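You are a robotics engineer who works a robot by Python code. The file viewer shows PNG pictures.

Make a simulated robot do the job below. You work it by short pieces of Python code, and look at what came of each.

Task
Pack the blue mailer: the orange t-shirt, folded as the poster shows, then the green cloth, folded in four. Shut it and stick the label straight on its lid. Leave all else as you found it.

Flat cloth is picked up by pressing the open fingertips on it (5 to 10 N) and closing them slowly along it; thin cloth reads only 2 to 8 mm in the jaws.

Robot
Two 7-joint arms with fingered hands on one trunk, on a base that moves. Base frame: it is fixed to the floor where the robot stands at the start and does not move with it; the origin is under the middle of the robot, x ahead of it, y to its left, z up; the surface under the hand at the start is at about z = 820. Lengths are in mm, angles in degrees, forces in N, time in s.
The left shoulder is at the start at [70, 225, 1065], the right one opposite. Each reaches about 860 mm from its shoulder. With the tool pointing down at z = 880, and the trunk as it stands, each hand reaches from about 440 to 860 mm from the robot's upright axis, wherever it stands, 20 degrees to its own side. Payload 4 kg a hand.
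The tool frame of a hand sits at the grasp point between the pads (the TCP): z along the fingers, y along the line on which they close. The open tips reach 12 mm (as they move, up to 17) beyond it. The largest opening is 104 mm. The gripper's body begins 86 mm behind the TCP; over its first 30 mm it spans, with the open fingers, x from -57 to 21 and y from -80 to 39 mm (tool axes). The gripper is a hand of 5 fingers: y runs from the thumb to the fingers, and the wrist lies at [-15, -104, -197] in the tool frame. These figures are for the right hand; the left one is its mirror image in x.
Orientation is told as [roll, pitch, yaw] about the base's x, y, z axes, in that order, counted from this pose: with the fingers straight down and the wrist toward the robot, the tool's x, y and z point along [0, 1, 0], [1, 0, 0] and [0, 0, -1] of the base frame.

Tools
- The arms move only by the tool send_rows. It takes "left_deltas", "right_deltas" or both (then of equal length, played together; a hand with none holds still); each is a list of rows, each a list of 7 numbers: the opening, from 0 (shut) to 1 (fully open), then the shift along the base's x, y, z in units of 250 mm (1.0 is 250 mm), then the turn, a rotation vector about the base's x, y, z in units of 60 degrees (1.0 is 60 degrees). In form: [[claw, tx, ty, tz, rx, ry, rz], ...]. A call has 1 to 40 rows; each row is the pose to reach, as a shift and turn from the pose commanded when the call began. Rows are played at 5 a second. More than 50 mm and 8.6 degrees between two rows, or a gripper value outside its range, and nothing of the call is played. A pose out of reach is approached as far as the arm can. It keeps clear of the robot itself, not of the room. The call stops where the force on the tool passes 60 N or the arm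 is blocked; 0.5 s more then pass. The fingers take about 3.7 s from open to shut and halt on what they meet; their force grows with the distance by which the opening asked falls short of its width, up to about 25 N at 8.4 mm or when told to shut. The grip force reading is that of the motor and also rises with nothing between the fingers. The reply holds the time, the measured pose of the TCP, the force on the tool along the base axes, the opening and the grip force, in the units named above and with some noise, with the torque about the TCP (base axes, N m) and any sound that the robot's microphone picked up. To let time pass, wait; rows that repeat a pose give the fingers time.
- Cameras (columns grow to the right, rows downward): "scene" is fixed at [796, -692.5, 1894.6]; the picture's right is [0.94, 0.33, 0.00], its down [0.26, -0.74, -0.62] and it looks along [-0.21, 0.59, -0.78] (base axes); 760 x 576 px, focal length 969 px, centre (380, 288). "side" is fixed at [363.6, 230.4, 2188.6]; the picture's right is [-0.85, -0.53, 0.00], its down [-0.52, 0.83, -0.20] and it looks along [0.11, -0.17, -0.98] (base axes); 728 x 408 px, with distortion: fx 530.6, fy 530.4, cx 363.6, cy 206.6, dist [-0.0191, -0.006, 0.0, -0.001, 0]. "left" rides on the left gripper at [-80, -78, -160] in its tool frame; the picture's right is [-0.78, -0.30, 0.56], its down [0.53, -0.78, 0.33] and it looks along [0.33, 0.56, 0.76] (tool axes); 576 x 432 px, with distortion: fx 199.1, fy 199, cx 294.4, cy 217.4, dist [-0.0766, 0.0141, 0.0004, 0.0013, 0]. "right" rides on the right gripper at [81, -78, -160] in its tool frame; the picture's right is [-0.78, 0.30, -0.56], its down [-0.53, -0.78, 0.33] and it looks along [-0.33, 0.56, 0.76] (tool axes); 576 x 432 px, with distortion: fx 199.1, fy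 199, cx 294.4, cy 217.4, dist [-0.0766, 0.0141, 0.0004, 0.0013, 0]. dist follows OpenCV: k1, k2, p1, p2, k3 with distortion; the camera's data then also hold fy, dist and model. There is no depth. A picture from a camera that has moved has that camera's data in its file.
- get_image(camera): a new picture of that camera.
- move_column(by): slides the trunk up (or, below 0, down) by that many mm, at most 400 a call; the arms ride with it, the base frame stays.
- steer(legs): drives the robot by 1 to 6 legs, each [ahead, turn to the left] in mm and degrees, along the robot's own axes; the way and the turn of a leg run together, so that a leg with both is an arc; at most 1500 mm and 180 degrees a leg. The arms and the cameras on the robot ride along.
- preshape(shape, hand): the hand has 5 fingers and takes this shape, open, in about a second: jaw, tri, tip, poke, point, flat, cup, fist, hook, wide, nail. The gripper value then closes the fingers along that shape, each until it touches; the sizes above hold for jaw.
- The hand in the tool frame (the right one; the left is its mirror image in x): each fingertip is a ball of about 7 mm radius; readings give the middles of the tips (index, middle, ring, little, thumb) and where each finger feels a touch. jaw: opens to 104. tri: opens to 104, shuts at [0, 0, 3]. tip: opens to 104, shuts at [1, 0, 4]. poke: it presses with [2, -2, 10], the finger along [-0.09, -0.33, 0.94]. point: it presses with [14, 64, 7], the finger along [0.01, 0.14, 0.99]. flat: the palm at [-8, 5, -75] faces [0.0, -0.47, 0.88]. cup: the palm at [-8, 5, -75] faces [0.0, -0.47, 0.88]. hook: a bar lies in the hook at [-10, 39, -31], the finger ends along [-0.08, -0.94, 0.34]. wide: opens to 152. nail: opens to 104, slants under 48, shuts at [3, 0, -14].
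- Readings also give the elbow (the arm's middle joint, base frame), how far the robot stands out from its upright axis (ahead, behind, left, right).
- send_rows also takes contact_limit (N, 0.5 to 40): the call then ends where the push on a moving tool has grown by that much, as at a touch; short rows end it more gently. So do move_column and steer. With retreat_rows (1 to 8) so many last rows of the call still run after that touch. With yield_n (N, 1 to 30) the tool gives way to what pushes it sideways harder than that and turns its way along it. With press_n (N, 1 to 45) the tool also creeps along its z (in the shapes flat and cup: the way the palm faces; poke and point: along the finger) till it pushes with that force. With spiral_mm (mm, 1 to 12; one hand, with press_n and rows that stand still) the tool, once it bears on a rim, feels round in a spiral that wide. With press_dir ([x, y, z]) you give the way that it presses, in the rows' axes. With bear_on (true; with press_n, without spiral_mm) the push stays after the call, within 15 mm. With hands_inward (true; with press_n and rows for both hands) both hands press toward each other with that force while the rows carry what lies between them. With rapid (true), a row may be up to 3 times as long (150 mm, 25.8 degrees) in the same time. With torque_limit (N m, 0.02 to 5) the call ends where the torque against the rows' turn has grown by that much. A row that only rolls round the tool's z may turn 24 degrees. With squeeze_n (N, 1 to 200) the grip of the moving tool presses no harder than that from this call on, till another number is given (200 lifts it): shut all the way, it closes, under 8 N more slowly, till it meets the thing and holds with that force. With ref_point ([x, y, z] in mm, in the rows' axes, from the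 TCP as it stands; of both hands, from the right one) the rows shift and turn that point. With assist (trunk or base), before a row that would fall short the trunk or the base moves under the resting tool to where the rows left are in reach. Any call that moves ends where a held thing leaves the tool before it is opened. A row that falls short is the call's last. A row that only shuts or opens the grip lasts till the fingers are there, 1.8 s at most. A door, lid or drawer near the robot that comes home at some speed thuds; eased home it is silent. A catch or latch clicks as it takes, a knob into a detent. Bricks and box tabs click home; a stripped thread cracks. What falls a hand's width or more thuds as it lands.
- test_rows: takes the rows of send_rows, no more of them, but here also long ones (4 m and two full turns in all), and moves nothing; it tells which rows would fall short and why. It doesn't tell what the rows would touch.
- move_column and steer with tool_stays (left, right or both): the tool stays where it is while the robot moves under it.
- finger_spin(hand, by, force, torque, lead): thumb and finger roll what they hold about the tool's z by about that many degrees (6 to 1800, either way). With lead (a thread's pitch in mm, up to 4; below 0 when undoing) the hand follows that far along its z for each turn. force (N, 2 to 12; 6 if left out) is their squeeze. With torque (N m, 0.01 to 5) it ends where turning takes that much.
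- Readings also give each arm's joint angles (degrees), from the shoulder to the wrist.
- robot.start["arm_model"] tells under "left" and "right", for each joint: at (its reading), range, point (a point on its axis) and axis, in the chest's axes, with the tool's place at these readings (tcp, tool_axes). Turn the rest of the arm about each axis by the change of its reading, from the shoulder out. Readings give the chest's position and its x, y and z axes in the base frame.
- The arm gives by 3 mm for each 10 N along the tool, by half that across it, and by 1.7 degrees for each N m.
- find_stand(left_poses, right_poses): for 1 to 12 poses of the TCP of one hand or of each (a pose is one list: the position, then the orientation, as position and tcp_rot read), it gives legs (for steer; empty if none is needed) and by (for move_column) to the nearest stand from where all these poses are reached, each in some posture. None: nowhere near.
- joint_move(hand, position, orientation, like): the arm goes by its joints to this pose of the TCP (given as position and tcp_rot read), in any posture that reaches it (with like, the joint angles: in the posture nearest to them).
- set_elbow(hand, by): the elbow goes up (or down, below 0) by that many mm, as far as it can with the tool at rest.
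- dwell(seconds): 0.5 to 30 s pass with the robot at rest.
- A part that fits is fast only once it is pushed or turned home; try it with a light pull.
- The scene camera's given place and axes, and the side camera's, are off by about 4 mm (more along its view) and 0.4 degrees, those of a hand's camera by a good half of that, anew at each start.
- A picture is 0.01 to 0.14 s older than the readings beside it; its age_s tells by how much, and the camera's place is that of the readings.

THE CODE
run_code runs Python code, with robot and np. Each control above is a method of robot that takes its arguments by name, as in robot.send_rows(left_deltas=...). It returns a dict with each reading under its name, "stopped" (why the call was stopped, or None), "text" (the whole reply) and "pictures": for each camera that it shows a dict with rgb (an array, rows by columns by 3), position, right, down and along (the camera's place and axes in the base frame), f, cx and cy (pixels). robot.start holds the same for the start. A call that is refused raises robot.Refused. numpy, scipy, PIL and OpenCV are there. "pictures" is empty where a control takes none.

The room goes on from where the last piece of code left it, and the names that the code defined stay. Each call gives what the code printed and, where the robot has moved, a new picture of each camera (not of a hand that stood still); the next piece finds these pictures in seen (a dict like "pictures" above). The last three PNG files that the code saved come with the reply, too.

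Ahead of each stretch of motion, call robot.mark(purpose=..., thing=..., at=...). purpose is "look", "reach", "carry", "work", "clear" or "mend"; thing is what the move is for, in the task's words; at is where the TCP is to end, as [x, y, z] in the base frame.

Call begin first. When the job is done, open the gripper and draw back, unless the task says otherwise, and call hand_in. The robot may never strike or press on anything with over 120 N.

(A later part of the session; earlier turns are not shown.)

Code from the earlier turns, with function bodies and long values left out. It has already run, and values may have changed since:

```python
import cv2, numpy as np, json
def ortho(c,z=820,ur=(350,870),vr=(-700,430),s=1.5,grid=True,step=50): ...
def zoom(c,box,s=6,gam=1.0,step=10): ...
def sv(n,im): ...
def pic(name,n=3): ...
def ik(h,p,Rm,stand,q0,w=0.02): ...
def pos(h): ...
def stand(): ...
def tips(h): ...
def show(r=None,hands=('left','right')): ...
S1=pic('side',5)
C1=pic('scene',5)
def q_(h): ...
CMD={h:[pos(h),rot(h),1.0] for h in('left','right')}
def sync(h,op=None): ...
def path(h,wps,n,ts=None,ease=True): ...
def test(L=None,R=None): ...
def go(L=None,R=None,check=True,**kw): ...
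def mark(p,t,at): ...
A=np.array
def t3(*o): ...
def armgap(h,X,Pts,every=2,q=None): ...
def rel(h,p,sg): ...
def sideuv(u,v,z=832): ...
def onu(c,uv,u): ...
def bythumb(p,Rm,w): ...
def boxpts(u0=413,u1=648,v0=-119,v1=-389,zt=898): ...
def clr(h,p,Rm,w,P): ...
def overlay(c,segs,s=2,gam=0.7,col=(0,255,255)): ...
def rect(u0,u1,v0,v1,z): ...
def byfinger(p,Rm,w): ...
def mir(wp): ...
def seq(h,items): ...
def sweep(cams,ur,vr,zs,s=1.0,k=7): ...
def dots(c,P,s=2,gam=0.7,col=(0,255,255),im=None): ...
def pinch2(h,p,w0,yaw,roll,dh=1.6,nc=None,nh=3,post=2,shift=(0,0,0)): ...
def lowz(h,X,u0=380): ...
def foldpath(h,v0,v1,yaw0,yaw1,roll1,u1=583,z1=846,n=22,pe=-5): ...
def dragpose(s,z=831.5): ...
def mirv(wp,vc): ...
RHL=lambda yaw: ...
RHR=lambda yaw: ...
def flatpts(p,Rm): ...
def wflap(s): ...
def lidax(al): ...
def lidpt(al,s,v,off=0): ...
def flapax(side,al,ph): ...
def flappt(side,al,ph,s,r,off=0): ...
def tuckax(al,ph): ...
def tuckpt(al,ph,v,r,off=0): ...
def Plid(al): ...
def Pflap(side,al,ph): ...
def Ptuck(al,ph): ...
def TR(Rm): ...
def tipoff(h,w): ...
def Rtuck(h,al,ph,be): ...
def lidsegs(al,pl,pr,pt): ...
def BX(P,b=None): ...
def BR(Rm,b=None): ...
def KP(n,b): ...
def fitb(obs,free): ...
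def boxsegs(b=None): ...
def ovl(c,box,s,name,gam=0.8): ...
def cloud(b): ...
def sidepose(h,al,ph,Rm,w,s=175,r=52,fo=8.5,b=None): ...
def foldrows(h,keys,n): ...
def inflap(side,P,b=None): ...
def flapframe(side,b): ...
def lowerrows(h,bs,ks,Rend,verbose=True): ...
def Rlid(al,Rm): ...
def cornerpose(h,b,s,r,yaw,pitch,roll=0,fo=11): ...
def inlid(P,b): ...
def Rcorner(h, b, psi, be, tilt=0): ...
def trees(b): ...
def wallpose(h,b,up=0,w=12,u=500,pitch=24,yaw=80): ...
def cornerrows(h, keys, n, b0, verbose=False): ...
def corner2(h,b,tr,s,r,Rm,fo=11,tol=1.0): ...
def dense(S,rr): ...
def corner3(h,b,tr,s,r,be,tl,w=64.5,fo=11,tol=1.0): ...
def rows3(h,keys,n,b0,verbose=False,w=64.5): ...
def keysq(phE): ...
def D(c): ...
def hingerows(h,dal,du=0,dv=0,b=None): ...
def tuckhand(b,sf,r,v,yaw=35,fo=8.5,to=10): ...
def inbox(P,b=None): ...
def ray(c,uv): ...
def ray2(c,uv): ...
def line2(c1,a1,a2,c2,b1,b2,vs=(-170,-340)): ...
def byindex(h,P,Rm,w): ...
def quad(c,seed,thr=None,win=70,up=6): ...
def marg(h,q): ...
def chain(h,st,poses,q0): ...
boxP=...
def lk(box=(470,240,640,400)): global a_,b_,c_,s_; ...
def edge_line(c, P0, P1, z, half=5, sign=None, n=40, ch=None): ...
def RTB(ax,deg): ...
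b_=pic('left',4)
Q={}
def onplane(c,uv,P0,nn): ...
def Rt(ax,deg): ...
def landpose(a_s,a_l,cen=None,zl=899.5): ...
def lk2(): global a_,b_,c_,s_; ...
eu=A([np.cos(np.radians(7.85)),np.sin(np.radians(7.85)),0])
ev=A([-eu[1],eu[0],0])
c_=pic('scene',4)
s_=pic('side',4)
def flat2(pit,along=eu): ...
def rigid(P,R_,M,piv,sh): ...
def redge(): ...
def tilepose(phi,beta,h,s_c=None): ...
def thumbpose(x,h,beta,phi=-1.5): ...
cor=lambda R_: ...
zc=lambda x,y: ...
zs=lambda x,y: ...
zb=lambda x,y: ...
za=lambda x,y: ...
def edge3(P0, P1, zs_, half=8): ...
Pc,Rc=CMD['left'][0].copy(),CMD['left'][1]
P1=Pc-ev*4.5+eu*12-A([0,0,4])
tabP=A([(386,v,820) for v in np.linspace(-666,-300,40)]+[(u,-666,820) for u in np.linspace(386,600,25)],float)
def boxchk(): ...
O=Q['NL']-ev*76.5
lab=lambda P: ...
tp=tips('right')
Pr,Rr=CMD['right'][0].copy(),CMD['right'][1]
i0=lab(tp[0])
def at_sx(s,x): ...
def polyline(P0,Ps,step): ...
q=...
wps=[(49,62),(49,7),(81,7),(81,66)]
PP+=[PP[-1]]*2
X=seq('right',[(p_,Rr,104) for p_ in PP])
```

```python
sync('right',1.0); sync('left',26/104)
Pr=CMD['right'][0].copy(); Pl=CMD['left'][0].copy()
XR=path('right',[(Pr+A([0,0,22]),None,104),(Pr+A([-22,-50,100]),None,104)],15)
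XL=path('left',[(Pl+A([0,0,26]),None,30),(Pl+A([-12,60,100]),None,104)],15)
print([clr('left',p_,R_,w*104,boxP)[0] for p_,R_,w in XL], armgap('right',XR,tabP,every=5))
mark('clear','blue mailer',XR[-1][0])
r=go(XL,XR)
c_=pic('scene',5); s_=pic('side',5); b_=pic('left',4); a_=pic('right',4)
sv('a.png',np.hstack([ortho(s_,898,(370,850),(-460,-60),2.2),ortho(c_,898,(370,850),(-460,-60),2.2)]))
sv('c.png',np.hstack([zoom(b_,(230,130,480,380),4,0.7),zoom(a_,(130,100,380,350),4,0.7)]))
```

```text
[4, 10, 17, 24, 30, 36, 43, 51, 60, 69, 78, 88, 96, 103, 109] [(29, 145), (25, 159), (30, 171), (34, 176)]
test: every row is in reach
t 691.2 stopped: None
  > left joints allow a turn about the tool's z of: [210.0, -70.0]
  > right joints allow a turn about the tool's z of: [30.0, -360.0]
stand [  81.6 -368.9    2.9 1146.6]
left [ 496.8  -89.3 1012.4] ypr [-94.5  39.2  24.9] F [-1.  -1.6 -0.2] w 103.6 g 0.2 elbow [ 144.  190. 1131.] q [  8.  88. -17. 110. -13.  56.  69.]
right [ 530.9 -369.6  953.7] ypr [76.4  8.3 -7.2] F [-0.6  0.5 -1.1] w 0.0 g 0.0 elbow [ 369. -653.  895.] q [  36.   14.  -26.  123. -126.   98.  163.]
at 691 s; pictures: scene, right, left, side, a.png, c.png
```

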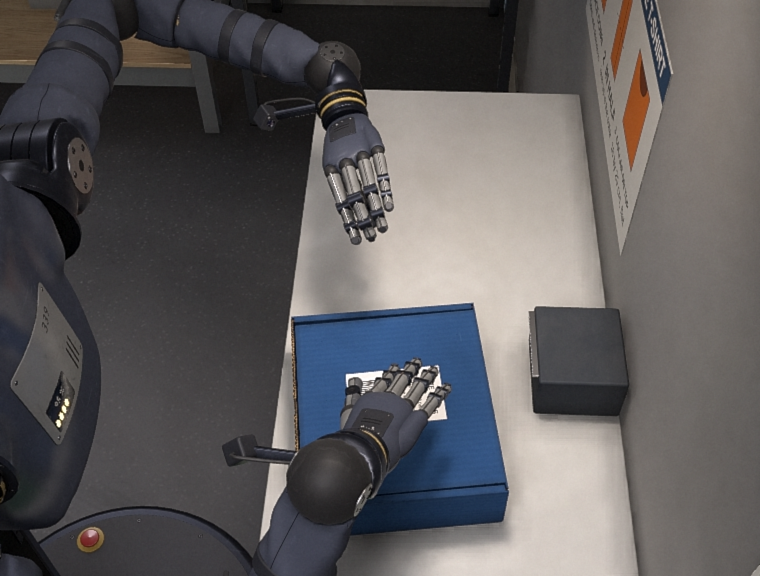

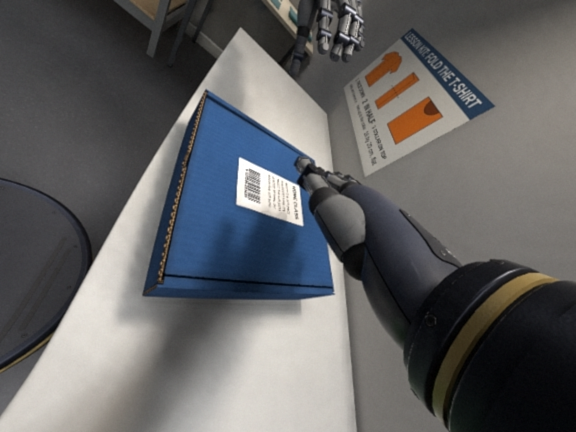

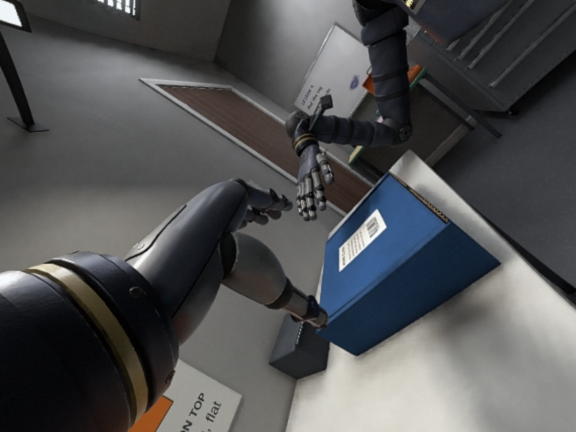

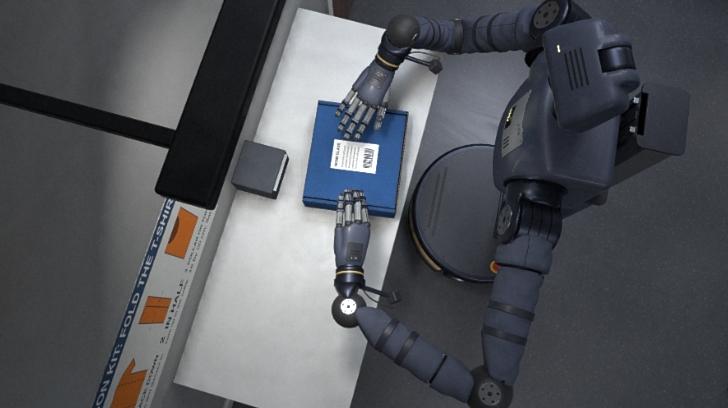

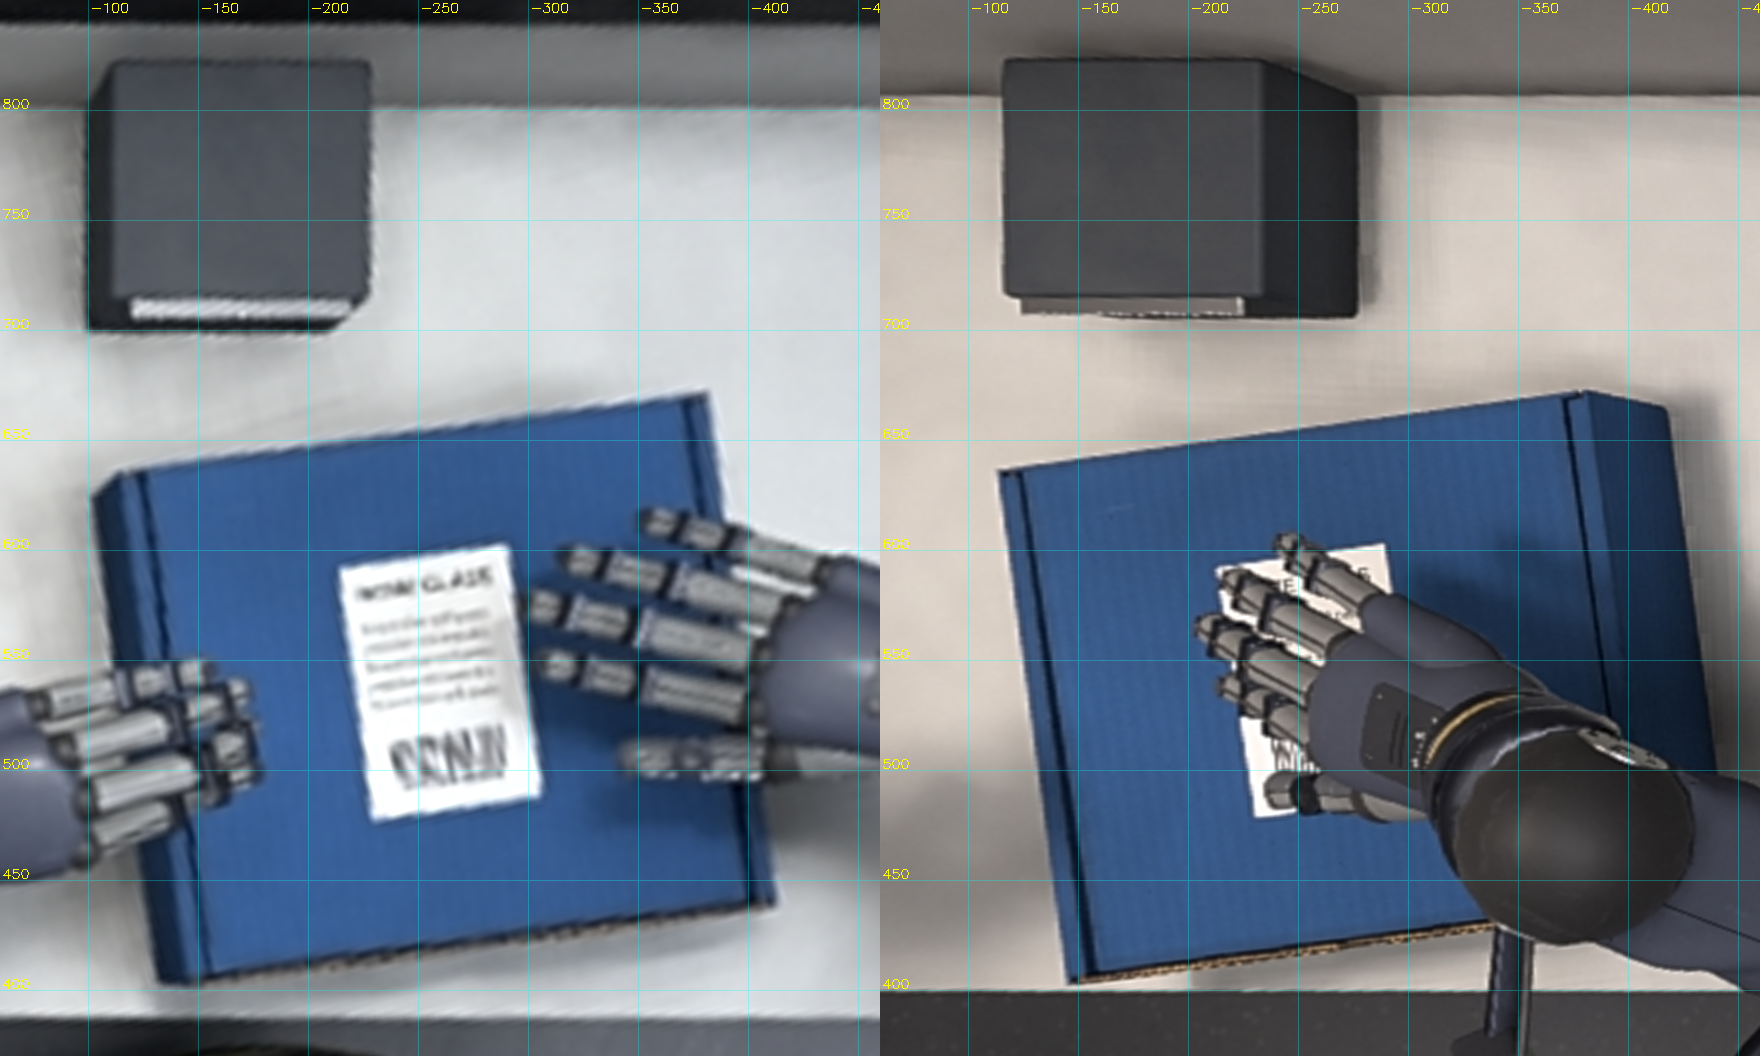

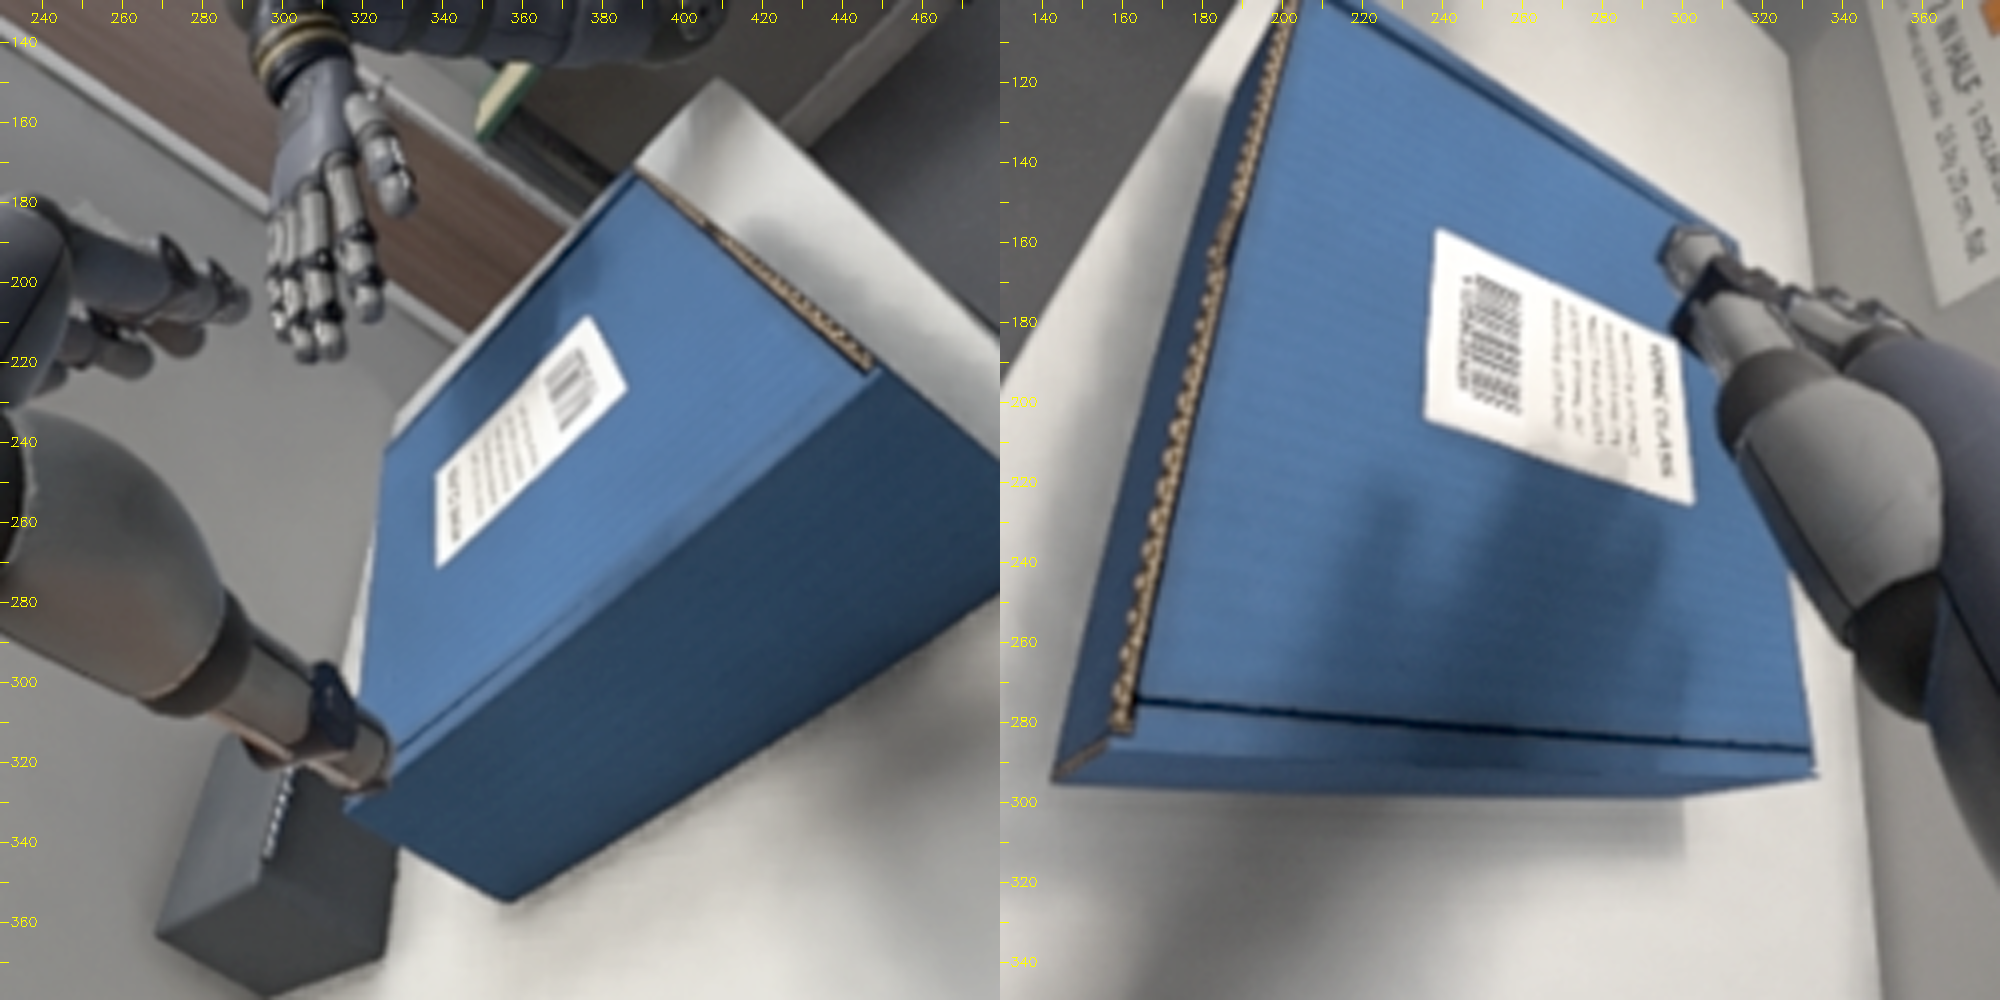

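```python
mark('clear','blue mailer',pos('right')-A([200,10,0]))
r=robot.steer(legs=[[-200,0]]); show(r)
r=robot.preshape(shape='jaw',hand='right'); show(r,['right'])
c_=pic('scene',6); s_=pic('side',6); b_=pic('left',4); a_=pic('right',4)
sv('a.png',np.hstack([ortho(s_,898,(370,850),(-460,-60),2.2),ortho(c_,898,(370,850),(-460,-60),2.2)]))
O2=O+A([1.2,0.2,0]); Lp=lambda s,x:(O2+eu*s+ev*x)[:2]
for nm,P0,P1 in(('right',Lp(6,0),Lp(109,0)),('left',Lp(6,76.5),Lp(109,76.5)),('near',Lp(0,6),Lp(0,70)),('far',Lp(115,6),Lp(115,70))):
    print(nm,edge_line(c_,P0,P1,898.5,half=4),edge_line(s_,P0,P1,898.5,half=4))
boxchk()
print('label centre in box frame',inbox(O2+eu*57.5+ev*38.2).round(1))
sv('c.png',np.hstack([zoom(b_,(200,130,450,380),4,0.7),zoom(a_,(180,60,430,310),4,0.7)]))
sv('b.png',np.vstack([np.hstack([C1['rgb'],c_['rgb']]),np.pad(np.hstack([S1['rgb'],s_['rgb']]),((0,0),(0,64),(0,0)))]))
```

```text
t 693.1 stopped: None
stand [-119.3 -379.1    2.9 1146.6]
left [ 296.1  -99.8 1012.5] ypr [-94.6  39.2  25. ] F [-0.8 -0.3 -0.7] w 103.6 g 0.0 elbow [ -55.  179. 1130.] q [  8.  88. -17. 110. -13.  56.  69.]
right [ 330.2 -380.   954.5] ypr [76.4  8.3 -7.2] F [-0.6 -0.5 -0.7] w 0.0 g 0.1 elbow [ 169. -663.  896.] q [  36.   14.  -26.  123. -126.   98.  163.]
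t 694.0 stopped: None
stand [-118.3 -379.1    2.9 1146.6]
right [ 331.  -379.9  954.1] ypr [76.4  8.3 -7.2] F [-1.3 -1.9 -0.3] w 98.9 g 0.1 elbow [ 169. -663.  896.] q [  36.   14.  -26.  123. -126.   98.  163.]
right (np.float64(8.34), array([ 545. , -298.1]), np.float64(0.26)) (np.float64(8.4), array([ 545., -298.]), np.float64(0.42))
left (np.float64(9.01), array([ 534.5, -222.1]), np.float64(0.25)) (np.float64(8.05), array([ 534.4, -221.5]), np.float64(0.44))
near (np.float64(98.28), array([ 483.7, -267.9]), np.float64(0.2)) (np.float64(98.19), array([ 483., -268.]), np.float64(0.38))
far (np.float64(98.28), array([ 597.7, -252.2]), np.float64(0.22)) (np.float64(98.55), array([ 597.2, -252.3]), np.float64(0.33))
left wall (np.float64(7.94), array([ 588., -122.]), np.float64(0.23)) rear (np.float64(-82.26), array([ 654.6, -247.4]), np.float64(0.17))
label centre in box frame [ 533.4 -251.9  896. ]
at 694 s; pictures: scene, right, left, side, a.png, c.png, b.png
```

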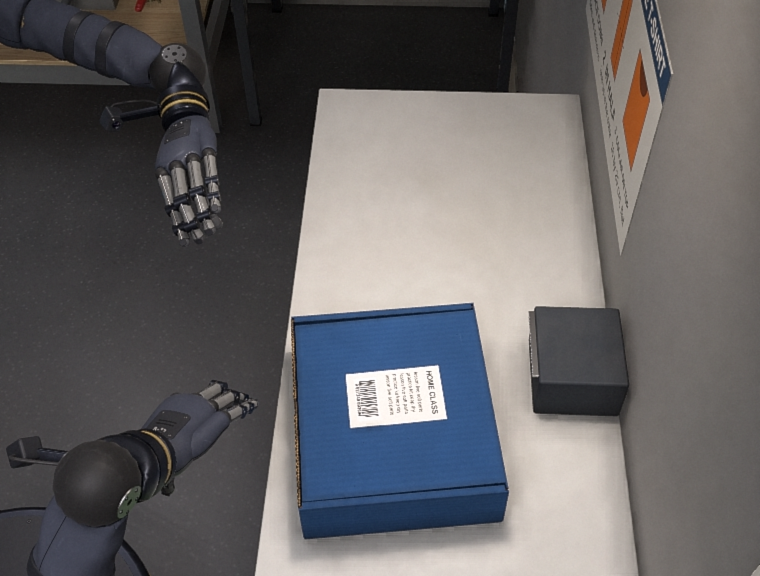

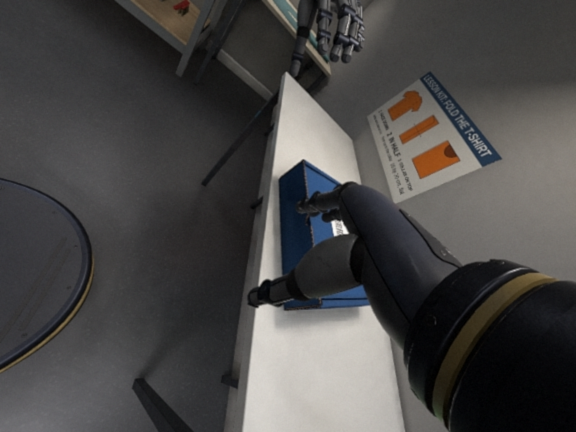

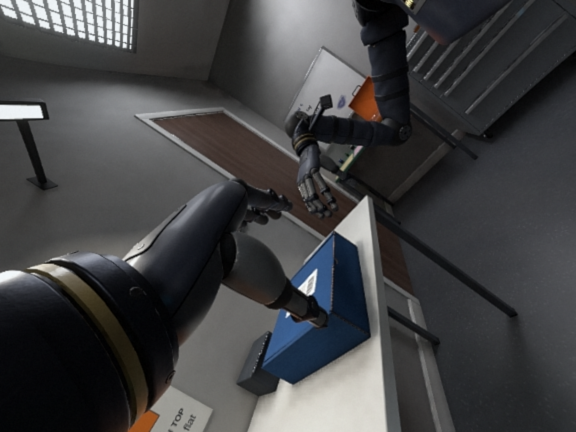

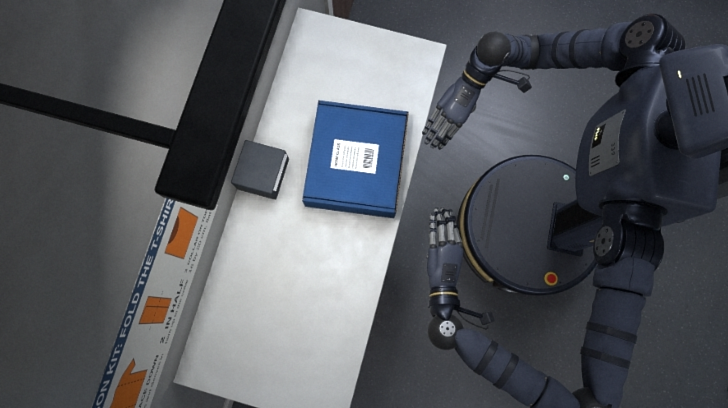

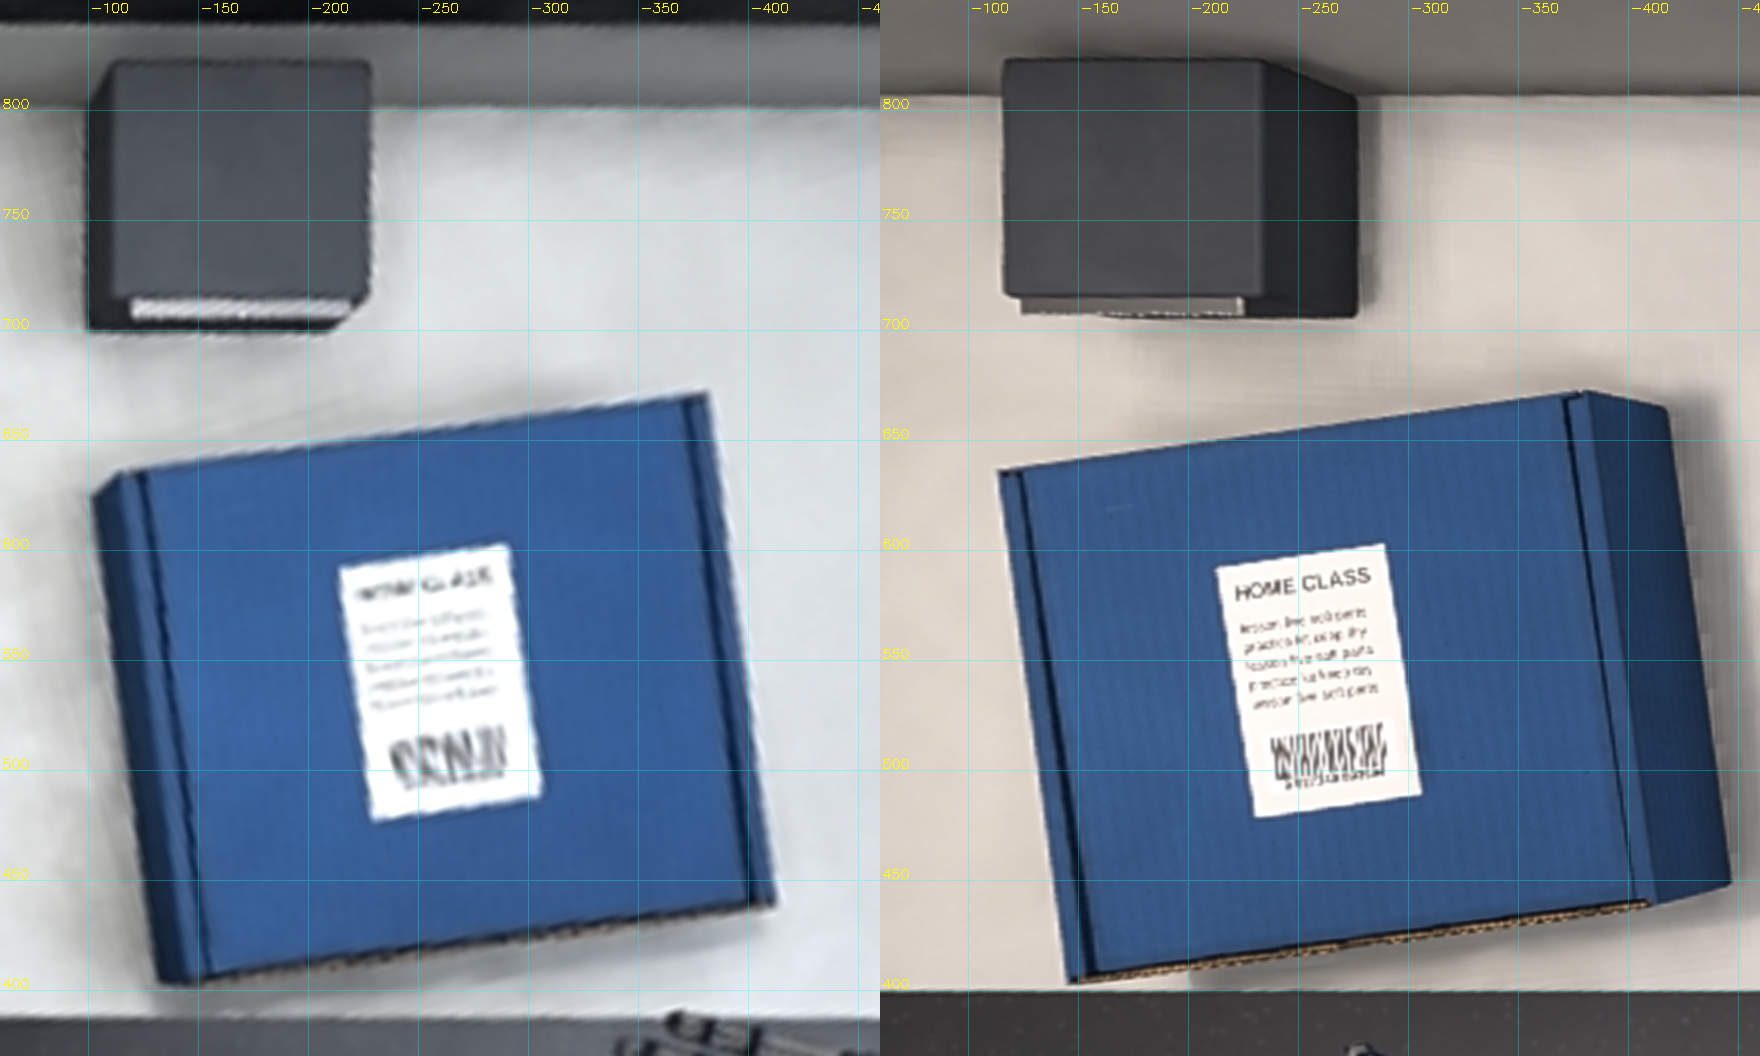

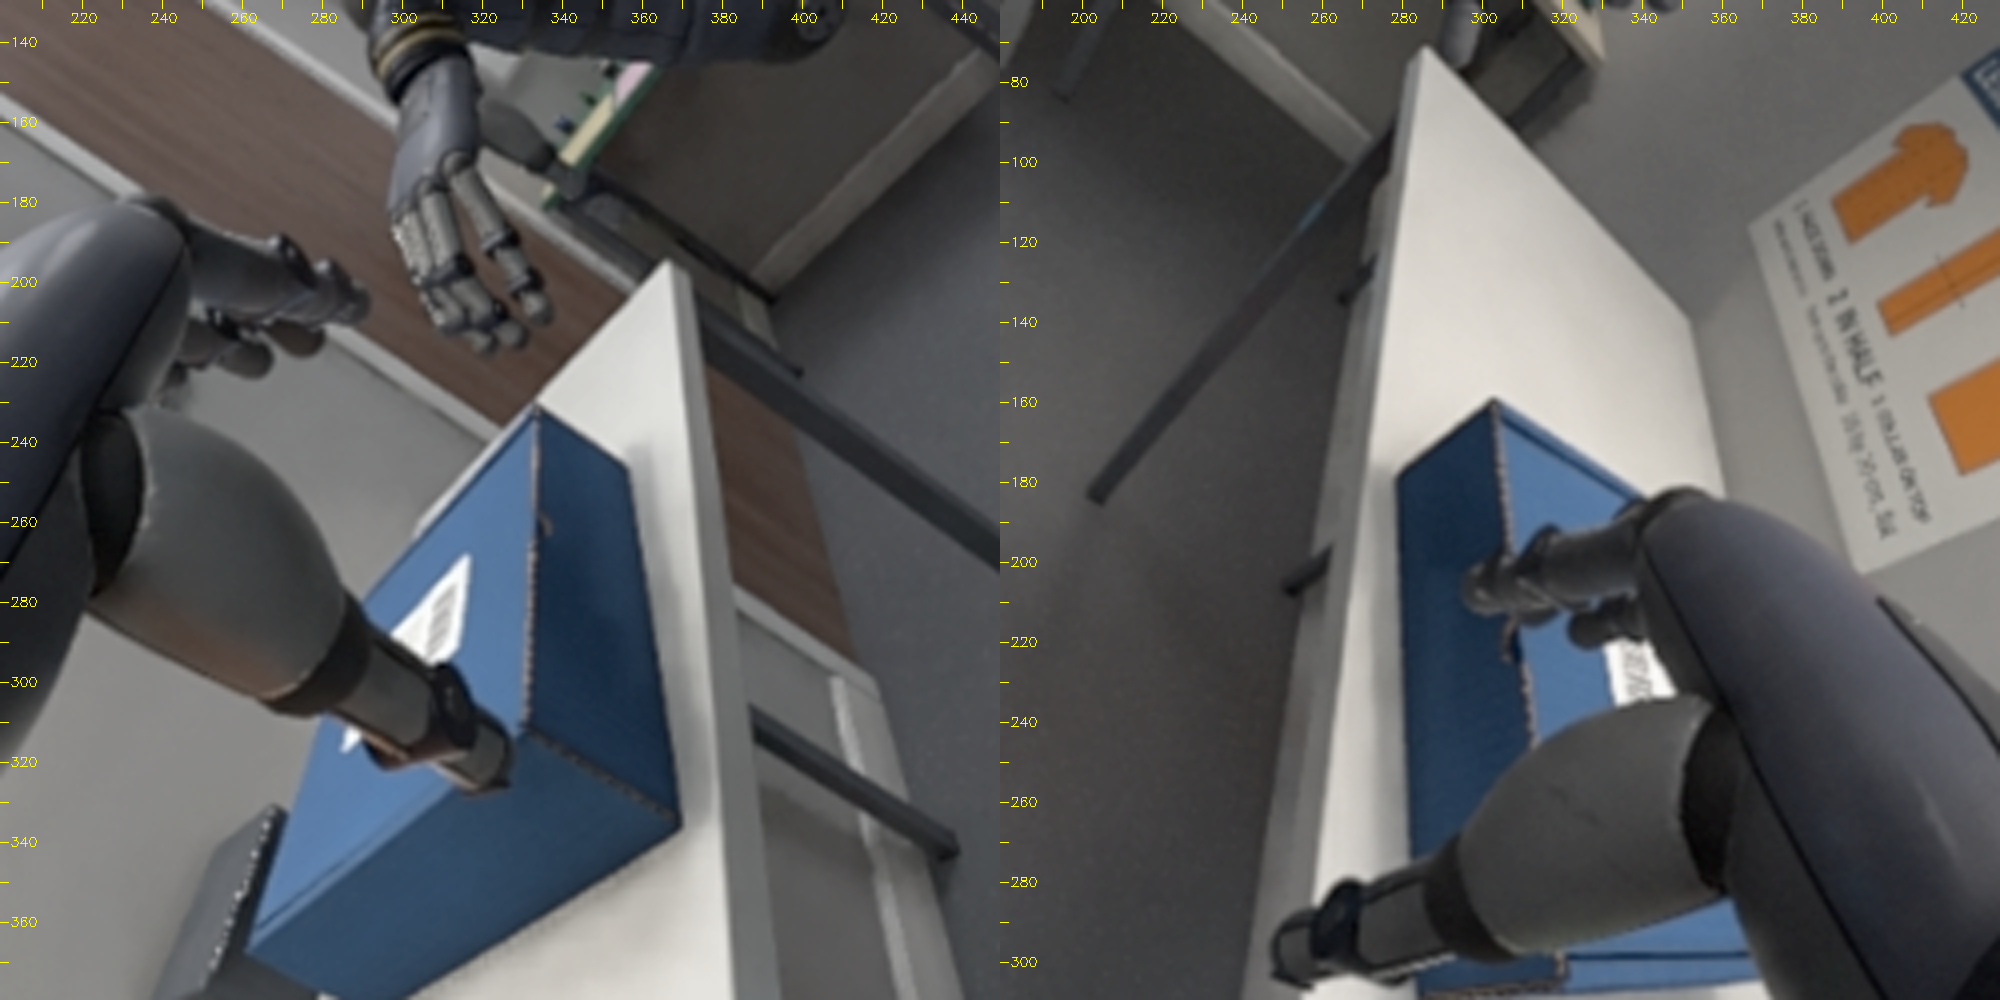

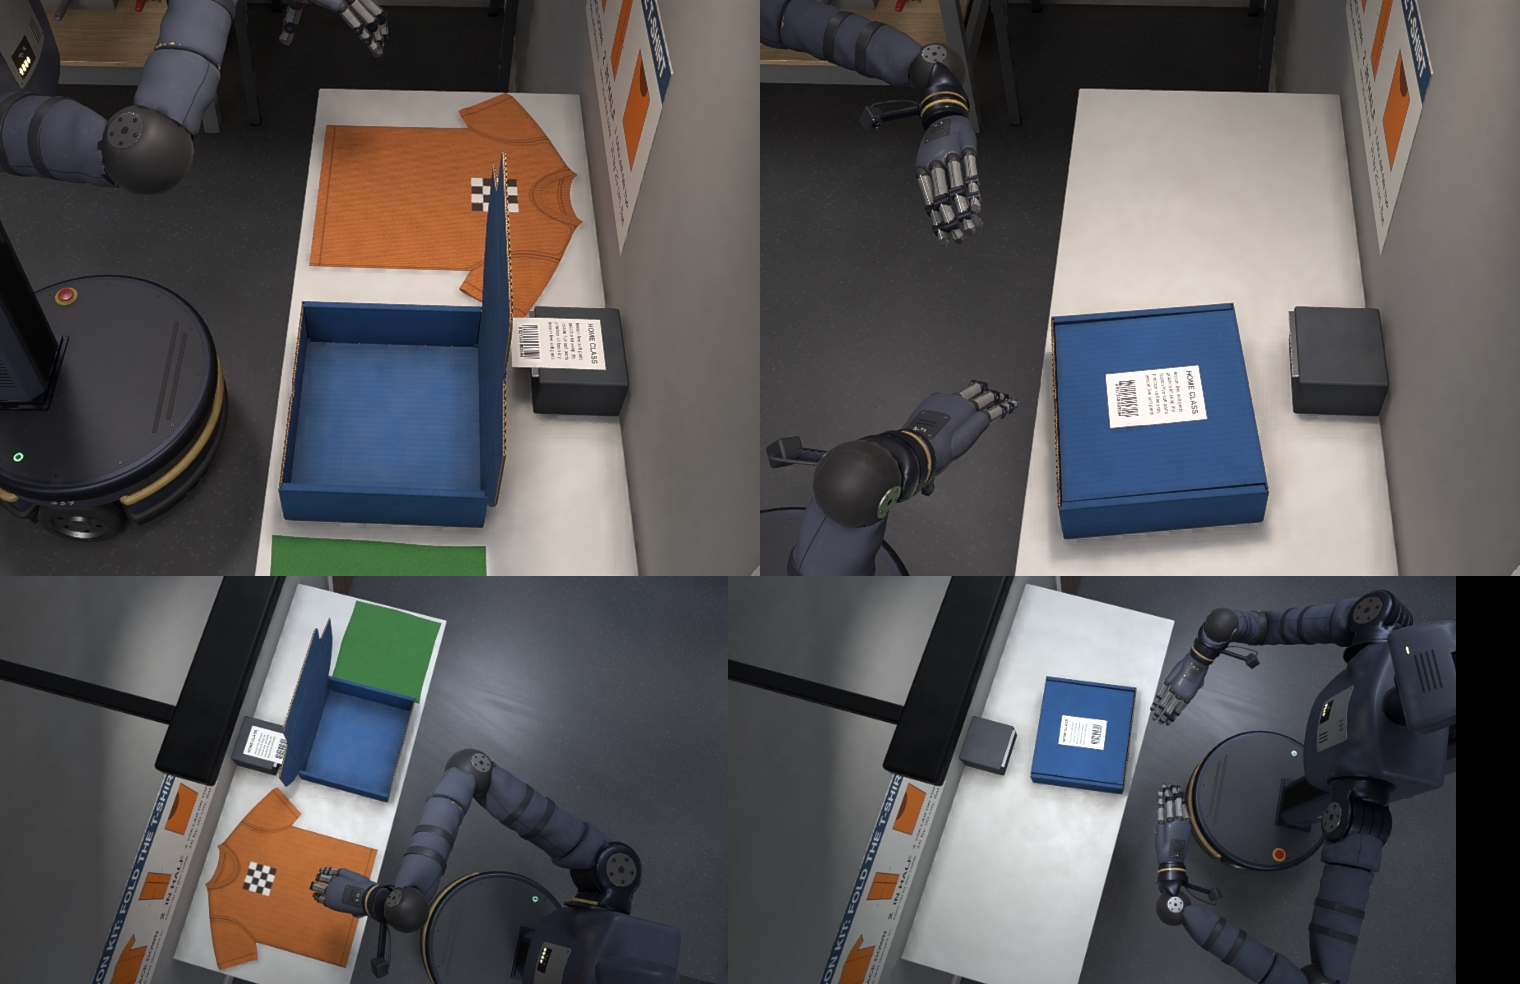

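Request:
hand_in()

```text
Handed in.
```

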